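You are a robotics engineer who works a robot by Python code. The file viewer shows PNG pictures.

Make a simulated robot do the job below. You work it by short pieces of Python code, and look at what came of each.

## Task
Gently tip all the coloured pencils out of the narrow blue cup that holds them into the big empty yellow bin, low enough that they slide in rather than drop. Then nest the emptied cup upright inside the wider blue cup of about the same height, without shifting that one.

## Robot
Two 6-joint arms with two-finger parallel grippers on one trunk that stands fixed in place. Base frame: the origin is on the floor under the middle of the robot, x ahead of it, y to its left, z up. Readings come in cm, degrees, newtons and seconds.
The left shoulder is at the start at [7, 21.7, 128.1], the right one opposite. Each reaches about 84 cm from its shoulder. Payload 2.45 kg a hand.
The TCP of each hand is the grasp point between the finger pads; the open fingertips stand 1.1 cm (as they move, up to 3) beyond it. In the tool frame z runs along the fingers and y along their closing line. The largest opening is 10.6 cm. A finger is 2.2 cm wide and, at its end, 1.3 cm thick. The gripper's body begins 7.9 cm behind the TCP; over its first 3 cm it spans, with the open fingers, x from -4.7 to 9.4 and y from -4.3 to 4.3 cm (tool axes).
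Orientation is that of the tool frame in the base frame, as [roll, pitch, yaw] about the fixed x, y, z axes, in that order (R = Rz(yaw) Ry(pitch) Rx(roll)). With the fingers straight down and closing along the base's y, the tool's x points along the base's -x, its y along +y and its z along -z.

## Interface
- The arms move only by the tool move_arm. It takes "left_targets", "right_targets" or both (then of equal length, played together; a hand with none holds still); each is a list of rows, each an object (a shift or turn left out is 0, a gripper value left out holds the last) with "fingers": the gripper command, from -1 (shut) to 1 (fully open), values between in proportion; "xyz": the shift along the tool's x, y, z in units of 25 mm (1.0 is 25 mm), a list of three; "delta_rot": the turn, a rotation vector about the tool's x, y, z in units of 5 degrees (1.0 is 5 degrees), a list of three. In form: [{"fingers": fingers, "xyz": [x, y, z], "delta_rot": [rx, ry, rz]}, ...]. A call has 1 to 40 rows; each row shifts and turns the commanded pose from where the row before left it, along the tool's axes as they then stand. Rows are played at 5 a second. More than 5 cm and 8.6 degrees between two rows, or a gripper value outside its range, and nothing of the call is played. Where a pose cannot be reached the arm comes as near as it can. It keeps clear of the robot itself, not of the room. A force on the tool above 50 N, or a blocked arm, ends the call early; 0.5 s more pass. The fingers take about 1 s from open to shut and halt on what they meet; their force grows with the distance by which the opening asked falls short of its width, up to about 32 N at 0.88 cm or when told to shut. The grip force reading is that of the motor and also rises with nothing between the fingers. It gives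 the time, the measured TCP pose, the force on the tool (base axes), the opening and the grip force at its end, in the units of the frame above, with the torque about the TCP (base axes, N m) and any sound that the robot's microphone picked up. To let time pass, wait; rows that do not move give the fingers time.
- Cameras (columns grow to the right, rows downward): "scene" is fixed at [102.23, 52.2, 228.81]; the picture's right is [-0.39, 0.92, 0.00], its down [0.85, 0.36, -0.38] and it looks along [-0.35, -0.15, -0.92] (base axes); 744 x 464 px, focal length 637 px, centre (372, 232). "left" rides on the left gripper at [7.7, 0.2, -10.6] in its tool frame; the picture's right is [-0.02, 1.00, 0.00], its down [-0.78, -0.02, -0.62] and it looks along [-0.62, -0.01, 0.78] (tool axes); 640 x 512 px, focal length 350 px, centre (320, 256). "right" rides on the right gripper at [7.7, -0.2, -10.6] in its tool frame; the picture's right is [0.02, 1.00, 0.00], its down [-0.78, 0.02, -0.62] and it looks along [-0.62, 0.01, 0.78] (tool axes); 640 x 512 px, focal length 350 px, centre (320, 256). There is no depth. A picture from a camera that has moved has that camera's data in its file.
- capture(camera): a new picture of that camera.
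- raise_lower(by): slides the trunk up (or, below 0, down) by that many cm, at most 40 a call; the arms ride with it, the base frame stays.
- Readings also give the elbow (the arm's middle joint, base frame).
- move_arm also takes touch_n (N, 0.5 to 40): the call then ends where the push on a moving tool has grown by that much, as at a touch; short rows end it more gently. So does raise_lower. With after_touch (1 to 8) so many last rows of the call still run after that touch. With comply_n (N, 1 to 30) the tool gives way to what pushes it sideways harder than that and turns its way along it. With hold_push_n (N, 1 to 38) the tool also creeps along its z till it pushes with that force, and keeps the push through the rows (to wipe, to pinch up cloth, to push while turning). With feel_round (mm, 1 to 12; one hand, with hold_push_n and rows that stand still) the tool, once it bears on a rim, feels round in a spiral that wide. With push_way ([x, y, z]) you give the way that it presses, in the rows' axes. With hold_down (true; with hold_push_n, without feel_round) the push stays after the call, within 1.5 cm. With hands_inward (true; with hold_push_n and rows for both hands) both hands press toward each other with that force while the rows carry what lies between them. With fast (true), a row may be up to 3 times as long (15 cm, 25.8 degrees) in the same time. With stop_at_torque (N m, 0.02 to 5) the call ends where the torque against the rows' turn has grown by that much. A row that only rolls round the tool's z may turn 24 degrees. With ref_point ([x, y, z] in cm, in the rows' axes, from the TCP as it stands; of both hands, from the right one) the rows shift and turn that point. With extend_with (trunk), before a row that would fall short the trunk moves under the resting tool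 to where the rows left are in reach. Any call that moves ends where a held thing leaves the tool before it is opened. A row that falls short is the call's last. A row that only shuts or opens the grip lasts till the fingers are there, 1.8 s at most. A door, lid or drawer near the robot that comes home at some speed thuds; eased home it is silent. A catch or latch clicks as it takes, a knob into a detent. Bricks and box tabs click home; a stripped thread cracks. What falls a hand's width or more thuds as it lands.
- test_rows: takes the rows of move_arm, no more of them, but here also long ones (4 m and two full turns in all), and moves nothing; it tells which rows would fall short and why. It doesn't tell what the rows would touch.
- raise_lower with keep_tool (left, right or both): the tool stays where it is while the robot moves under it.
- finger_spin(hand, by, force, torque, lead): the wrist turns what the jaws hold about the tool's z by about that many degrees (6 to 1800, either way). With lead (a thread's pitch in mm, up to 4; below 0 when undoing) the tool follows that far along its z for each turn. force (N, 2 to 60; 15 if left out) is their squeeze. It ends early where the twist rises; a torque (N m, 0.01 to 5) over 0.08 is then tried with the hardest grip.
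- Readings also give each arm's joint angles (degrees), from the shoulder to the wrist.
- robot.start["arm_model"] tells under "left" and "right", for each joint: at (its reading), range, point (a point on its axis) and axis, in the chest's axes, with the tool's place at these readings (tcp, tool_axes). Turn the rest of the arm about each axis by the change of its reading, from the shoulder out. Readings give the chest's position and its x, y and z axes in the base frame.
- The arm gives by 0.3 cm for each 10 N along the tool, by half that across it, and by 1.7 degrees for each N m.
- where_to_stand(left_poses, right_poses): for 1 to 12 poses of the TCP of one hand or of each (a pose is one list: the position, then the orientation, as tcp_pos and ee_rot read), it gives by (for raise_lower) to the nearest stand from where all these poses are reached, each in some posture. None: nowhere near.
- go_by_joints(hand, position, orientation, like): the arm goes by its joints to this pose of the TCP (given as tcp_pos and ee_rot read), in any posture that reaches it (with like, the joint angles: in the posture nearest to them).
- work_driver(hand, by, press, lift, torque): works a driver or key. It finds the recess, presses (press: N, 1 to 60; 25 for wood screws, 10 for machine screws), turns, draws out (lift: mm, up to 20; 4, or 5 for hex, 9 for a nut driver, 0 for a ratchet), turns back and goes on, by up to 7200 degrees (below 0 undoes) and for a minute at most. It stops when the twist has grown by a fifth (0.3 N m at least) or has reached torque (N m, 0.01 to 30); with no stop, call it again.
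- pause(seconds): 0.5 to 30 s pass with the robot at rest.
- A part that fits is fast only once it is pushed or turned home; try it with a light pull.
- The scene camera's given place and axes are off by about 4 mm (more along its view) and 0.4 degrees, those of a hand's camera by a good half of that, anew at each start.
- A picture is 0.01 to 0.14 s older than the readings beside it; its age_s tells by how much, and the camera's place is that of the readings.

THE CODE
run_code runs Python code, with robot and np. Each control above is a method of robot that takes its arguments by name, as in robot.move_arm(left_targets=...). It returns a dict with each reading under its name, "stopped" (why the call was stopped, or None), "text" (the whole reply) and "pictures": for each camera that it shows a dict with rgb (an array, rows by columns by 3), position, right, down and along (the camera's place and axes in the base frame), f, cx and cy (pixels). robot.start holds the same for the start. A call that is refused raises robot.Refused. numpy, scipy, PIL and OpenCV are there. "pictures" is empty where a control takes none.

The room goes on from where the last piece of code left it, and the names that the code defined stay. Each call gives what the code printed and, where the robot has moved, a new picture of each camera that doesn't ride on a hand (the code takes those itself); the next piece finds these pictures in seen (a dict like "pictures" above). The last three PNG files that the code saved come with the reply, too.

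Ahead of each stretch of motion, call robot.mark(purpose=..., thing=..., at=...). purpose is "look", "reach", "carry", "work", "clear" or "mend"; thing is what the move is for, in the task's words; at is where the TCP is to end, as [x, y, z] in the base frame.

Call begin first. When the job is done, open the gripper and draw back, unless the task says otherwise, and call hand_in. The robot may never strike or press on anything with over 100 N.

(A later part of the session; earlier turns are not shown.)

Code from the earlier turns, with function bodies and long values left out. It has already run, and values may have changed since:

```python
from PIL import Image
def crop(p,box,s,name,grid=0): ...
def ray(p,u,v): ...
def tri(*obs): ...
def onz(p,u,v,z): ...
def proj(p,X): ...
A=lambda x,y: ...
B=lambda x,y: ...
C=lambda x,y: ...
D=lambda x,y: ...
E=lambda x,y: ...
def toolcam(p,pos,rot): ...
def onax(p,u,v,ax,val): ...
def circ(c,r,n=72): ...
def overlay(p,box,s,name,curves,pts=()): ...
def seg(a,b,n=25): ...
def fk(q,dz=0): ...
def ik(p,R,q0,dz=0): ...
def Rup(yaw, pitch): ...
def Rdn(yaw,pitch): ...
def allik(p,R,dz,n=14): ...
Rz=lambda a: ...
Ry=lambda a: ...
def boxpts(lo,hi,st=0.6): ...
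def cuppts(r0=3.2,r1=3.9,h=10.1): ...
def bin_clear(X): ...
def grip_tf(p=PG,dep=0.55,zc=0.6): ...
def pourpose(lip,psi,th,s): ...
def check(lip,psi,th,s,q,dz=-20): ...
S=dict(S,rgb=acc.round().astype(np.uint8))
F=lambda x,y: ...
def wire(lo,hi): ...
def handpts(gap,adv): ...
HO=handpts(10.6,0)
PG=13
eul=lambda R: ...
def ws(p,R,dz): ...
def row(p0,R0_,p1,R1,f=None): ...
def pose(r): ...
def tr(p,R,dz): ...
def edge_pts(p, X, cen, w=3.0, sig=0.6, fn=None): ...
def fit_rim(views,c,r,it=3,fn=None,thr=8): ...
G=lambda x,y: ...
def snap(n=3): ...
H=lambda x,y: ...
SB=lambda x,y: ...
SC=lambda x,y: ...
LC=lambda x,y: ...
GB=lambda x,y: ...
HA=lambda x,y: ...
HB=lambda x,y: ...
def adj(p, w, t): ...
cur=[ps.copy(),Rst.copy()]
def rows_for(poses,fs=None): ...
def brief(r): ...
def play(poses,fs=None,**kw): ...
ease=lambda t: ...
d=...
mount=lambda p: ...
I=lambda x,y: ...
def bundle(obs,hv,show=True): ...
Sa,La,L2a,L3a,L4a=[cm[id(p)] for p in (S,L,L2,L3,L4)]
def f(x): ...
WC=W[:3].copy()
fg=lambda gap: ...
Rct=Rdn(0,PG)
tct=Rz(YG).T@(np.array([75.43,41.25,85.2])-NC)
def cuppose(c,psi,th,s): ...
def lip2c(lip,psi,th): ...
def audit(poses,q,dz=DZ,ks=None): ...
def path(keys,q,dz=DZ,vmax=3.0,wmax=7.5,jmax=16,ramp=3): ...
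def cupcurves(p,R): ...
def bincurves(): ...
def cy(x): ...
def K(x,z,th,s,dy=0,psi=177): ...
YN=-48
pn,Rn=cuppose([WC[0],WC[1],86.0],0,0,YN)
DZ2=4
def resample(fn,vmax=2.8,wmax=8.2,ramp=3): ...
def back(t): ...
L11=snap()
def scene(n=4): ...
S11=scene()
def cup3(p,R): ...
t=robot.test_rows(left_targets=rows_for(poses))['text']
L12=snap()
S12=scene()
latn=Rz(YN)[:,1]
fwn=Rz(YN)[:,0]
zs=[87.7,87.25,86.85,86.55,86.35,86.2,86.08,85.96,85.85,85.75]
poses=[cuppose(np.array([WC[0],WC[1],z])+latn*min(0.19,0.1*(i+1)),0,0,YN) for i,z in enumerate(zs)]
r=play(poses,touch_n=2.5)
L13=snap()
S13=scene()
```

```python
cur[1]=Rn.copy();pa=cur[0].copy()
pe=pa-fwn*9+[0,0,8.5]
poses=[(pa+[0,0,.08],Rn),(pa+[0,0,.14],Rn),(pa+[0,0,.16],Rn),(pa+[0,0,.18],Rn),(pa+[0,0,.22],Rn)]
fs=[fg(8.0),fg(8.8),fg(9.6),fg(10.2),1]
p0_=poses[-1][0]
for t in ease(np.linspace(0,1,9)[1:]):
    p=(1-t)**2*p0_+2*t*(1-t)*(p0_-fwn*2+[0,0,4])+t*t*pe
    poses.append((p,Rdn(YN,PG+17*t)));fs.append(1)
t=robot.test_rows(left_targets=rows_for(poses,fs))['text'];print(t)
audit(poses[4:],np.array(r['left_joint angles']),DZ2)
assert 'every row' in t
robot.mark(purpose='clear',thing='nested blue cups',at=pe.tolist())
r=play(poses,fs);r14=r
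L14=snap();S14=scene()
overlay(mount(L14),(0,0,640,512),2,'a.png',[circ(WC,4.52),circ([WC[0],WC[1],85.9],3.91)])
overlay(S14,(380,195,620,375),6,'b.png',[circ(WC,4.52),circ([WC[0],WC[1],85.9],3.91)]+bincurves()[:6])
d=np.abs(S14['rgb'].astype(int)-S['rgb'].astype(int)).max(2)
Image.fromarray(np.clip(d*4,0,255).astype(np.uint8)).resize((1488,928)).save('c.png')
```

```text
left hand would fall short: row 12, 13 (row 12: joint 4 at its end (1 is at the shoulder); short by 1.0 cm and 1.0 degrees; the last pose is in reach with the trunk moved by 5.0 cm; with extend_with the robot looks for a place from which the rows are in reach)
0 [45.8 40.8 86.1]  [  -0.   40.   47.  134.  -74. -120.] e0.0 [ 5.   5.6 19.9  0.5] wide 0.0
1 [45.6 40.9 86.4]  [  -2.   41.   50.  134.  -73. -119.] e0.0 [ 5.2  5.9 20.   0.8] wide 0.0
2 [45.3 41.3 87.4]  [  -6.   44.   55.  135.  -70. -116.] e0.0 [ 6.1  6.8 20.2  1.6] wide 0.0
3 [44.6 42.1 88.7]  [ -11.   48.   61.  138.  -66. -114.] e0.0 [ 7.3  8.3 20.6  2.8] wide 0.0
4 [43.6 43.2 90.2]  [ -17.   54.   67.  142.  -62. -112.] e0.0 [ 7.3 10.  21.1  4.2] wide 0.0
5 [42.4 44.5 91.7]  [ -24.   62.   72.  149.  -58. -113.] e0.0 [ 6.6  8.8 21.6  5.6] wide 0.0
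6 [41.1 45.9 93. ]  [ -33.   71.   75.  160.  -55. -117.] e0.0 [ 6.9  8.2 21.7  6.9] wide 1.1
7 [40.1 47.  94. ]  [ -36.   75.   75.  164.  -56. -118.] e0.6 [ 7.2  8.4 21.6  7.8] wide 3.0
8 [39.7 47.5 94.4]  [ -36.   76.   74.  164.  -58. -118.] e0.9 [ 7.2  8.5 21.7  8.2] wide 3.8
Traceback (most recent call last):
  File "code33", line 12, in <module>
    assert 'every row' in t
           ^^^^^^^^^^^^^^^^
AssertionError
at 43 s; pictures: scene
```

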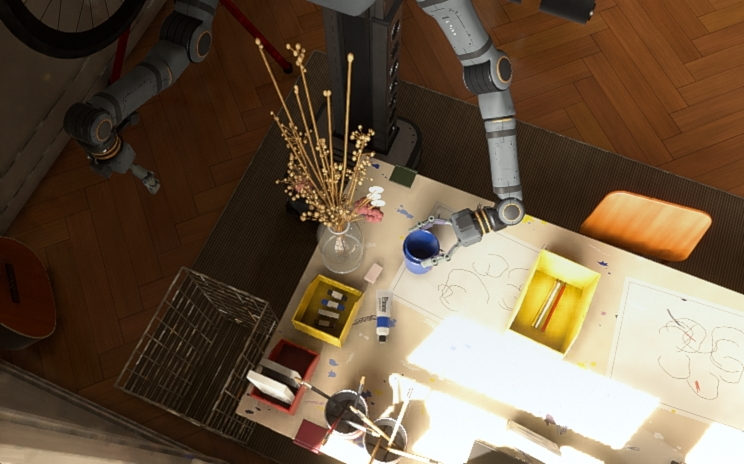

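```python
pe=np.array([42.5,49.5,95.5])
poses=[(pa+[0,0,.08],Rn),(pa+[0,0,.14],Rn),(pa+[0,0,.16],Rn),(pa+[0,0,.18],Rn),(pa+[0,0,.22],Rn)]
fs=[fg(8.0),fg(8.8),fg(9.6),fg(10.2),1]
for t in ease(np.linspace(0,1,10)[1:]):
    p=(1-t)**2*p0_+2*t*(1-t)*(p0_-fwn*2+[0,0,5])+t*t*pe
    poses.append((p,Rdn(YN-10*t,PG+27*t)));fs.append(1)
t=robot.test_rows(left_targets=rows_for(poses,fs))['text'];print(t)
audit(poses[4:],np.array(r['left_joint angles']),DZ2)
cl=[]
for p,R in poses[4:]:
    X=HO@R.T+p;cl.append(np.hypot(np.maximum(np.linalg.norm(X[:,:2]-WC[:2],axis=1)-3.95,0),np.maximum(X[:,2]-86,0)).min())
print(np.array(cl))
assert 'every row' in t and min(cl)>0.9
robot.mark(purpose='clear',thing='nested blue cups',at=pe.tolist())
r=play(poses,fs);r14=r
L14=snap();S14=scene()
overlay(mount(L14),(0,0,640,512),2,'a.png',[circ(WC,4.52),circ([WC[0],WC[1],85.9],3.91)])
overlay(S14,(380,195,620,375),6,'b.png',[circ(WC,4.52),circ([WC[0],WC[1],85.9],3.91)]+bincurves()[:6])
d=np.abs(S14['rgb'].astype(int)-S['rgb'].astype(int)).max(2)
Image.fromarray(np.clip(d*4,0,255).astype(np.uint8)).resize((1488,928)).save('c.png')
```

```text
every row is in reach
0 [45.8 40.8 86.1]  [  -0.   40.   47.  134.  -74. -120.] e0.0 [ 5.   5.6 19.9  0.5] wide 0.0
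1 [45.7 40.9 86.4]  [  -2.   41.   49.  134.  -73. -118.] e0.0 [ 5.2  5.9 20.   0.8] wide 0.0
2 [45.4 41.2 87.4]  [  -4.   44.   54.  133.  -71. -115.] e0.0 [ 5.9  6.6 20.1  1.6] wide 0.0
3 [45.  41.9 88.7]  [  -8.   48.   60.  133.  -68. -112.] e0.0 [ 7.1  8.1 20.3  2.7] wide 0.0
4 [44.6 43.  90.2]  [ -11.   53.   64.  133.  -67. -108.] e0.0 [ 6.5  9.5 20.6  4.1] wide 0.0
5 [44.  44.5 91.7]  [ -13.   58.   68.  133.  -66. -105.] e0.0 [ 5.3  8.  20.8  5.5] wide 0.0
6 [43.5 46.1 93.2]  [ -15.   63.   69.  133.  -66. -103.] e0.0 [ 5.8  7.7 19.6  7. ] wide 0.8
7 [43.  47.8 94.4]  [ -16.   68.   70.  133.  -67. -102.] e0.0 [ 6.1  8.2 18.7  8.2] wide 3.3
8 [42.6 49.  95.2]  [ -17.   71.   69.  133.  -68. -102.] e0.0 [ 6.7  8.3 18.2  9. ] wide 5.1
9 [42.5 49.5 95.5]  [ -17.   72.   69.  133.  -68. -102.] e0.0 [ 7.   8.3 18.   9.4] wide 5.8
[ 1.24  1.24  1.21  1.74  3.07  4.72  6.5   8.21  9.51 10.02]
t 46.8 stopped None {'left_tcp_pos': [42.6, 49.52, 95.32], 'left_ee_rot': [-179.5, 50.0, 122.5], 'left_wrist_force': [0.2, -0.7, -1.2], 'left_moment': [0.02, -0.01, 0.03], 'left_finger_gap': 10.64, 'left_finger_force': 0.0, 'left_joint angles': [-16.9, 71.1, 0.0, 68.9, 132.7, -68.0, -101.4], 'left_elbow': [6.95, 49.79, 121.79]} chest [0.38, 0.18, 132.48]
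["left joints allow a turn about the tool's z of: [70.0, -270.0]"]
err [ 0.1   0.02 -0.18] [-0.17  0.27  0.12]
at 47 s; pictures: scene, a.png, b.png, c.png
```

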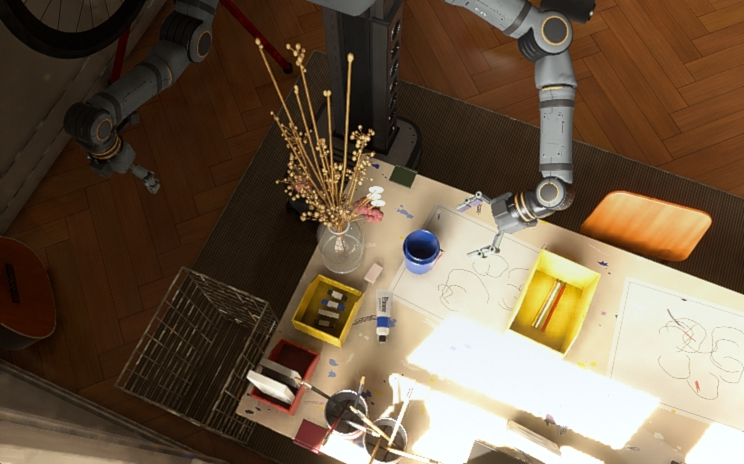

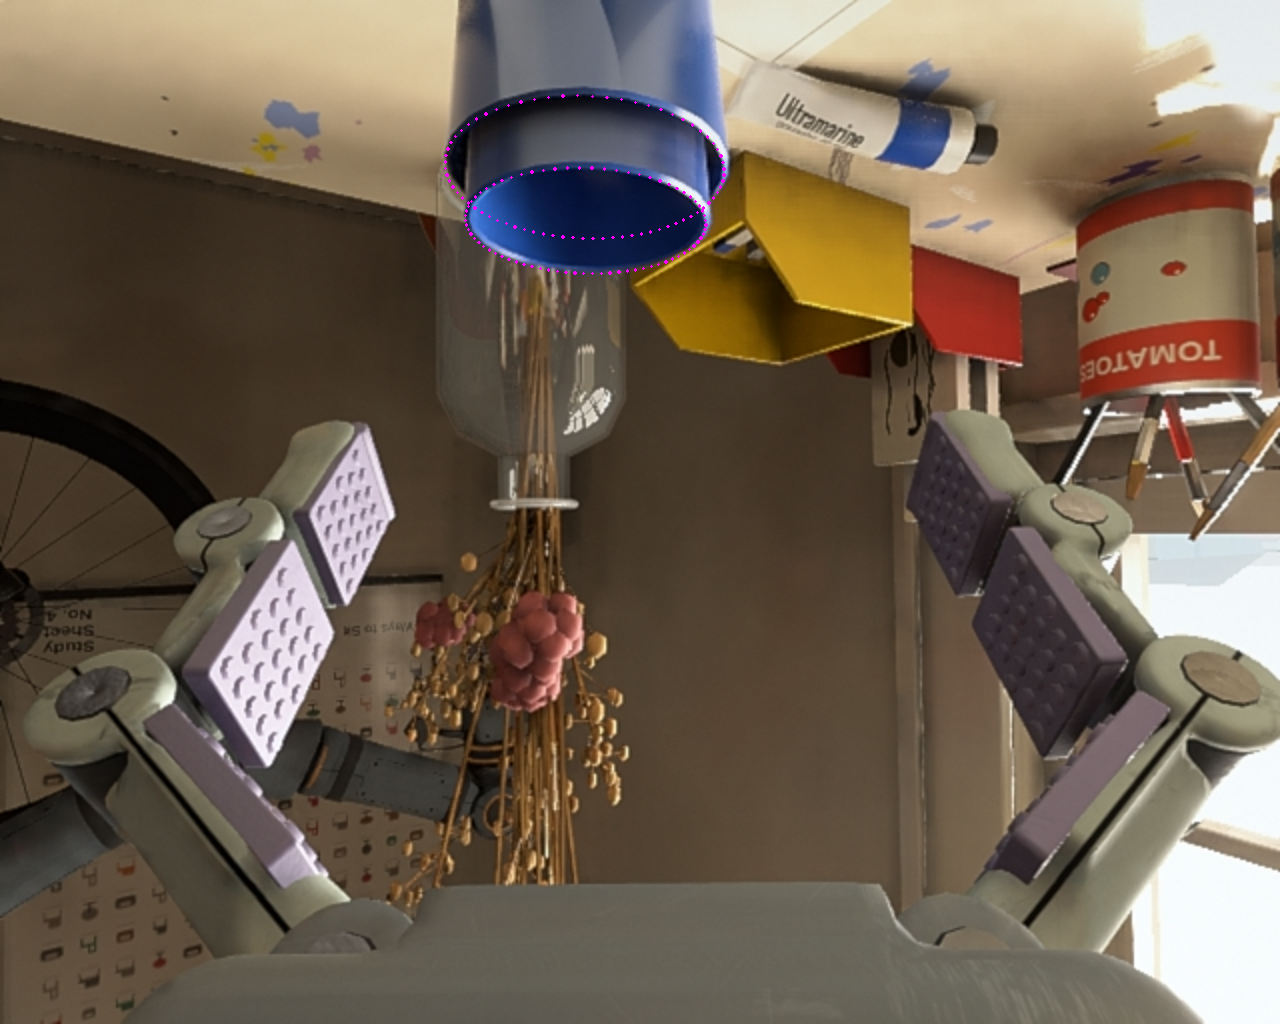

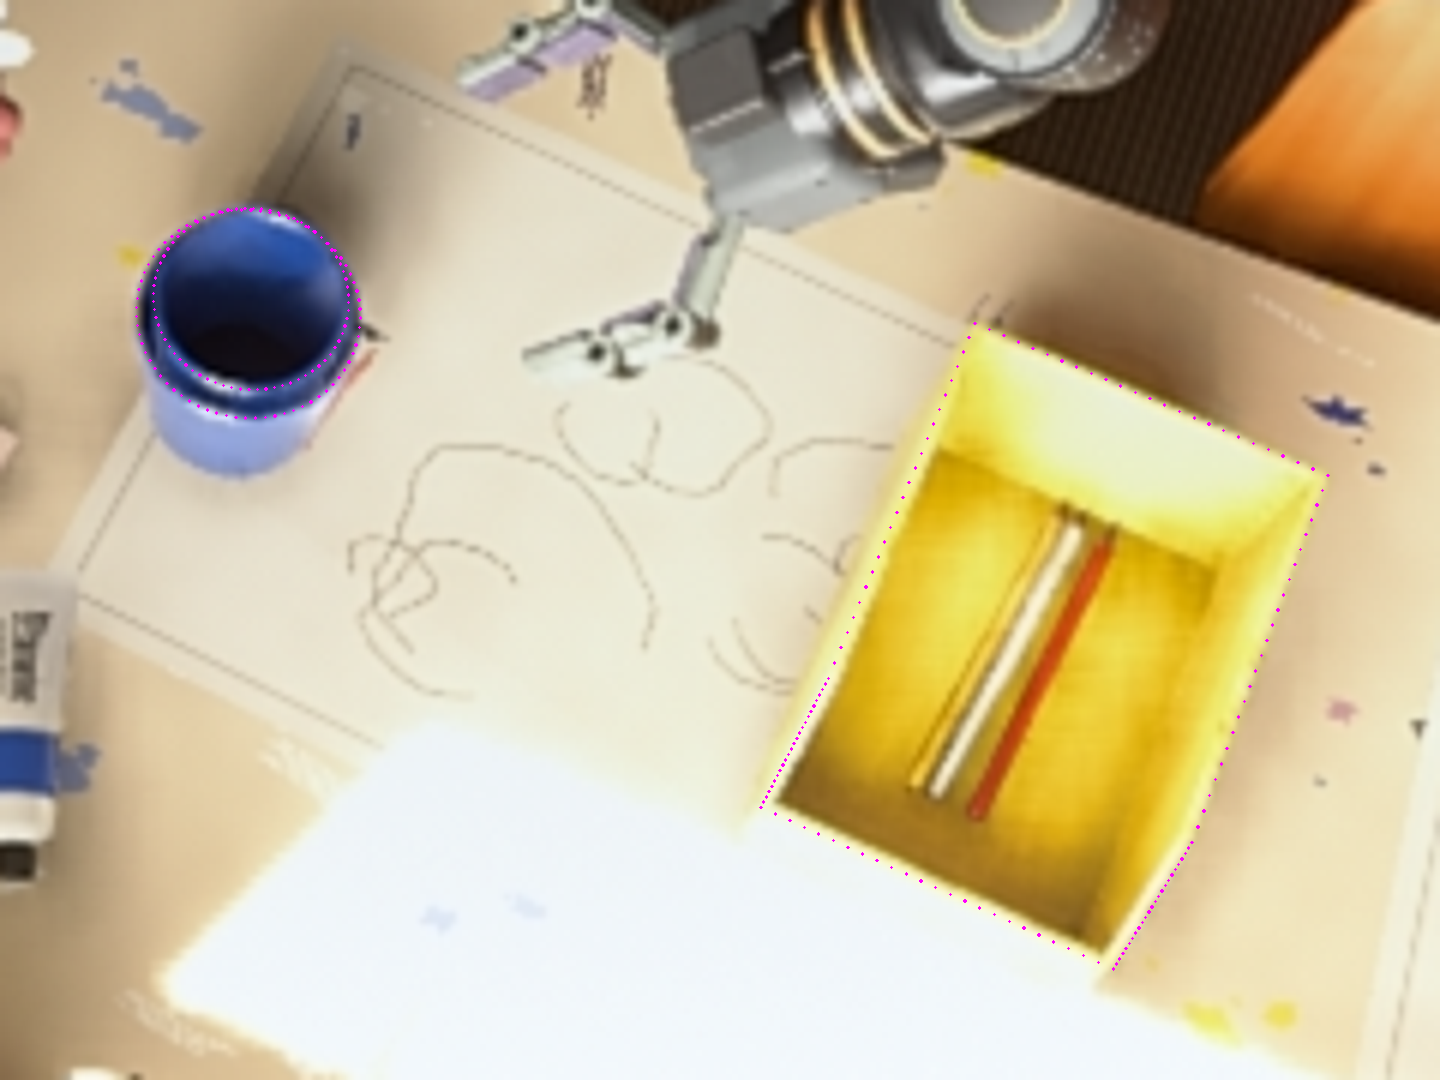

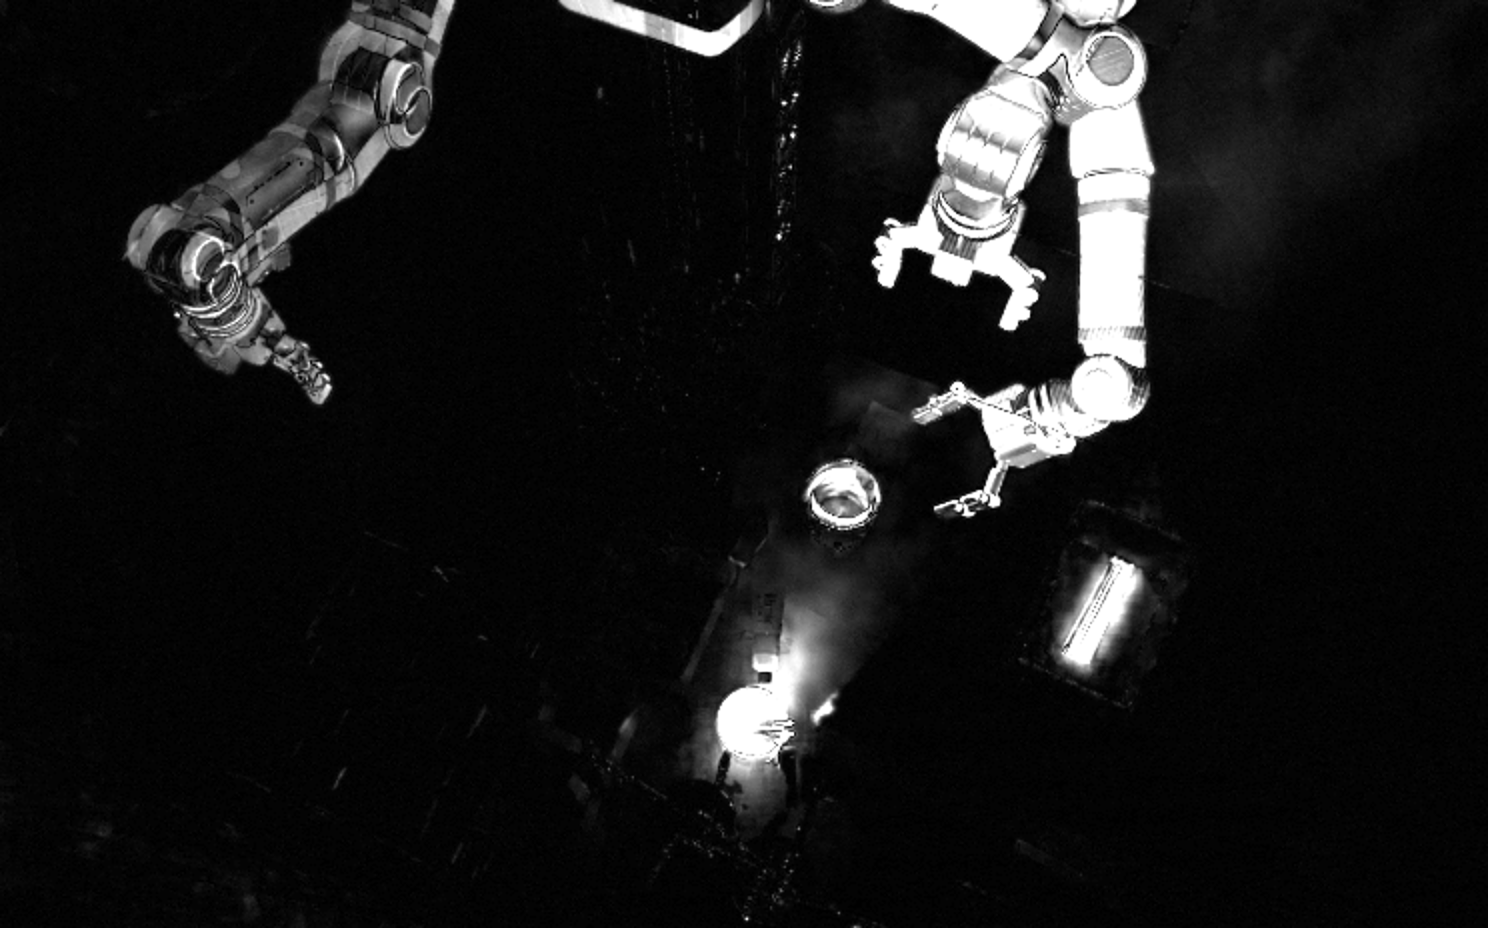

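Request:
hand_in()

```text
Handed in.
```

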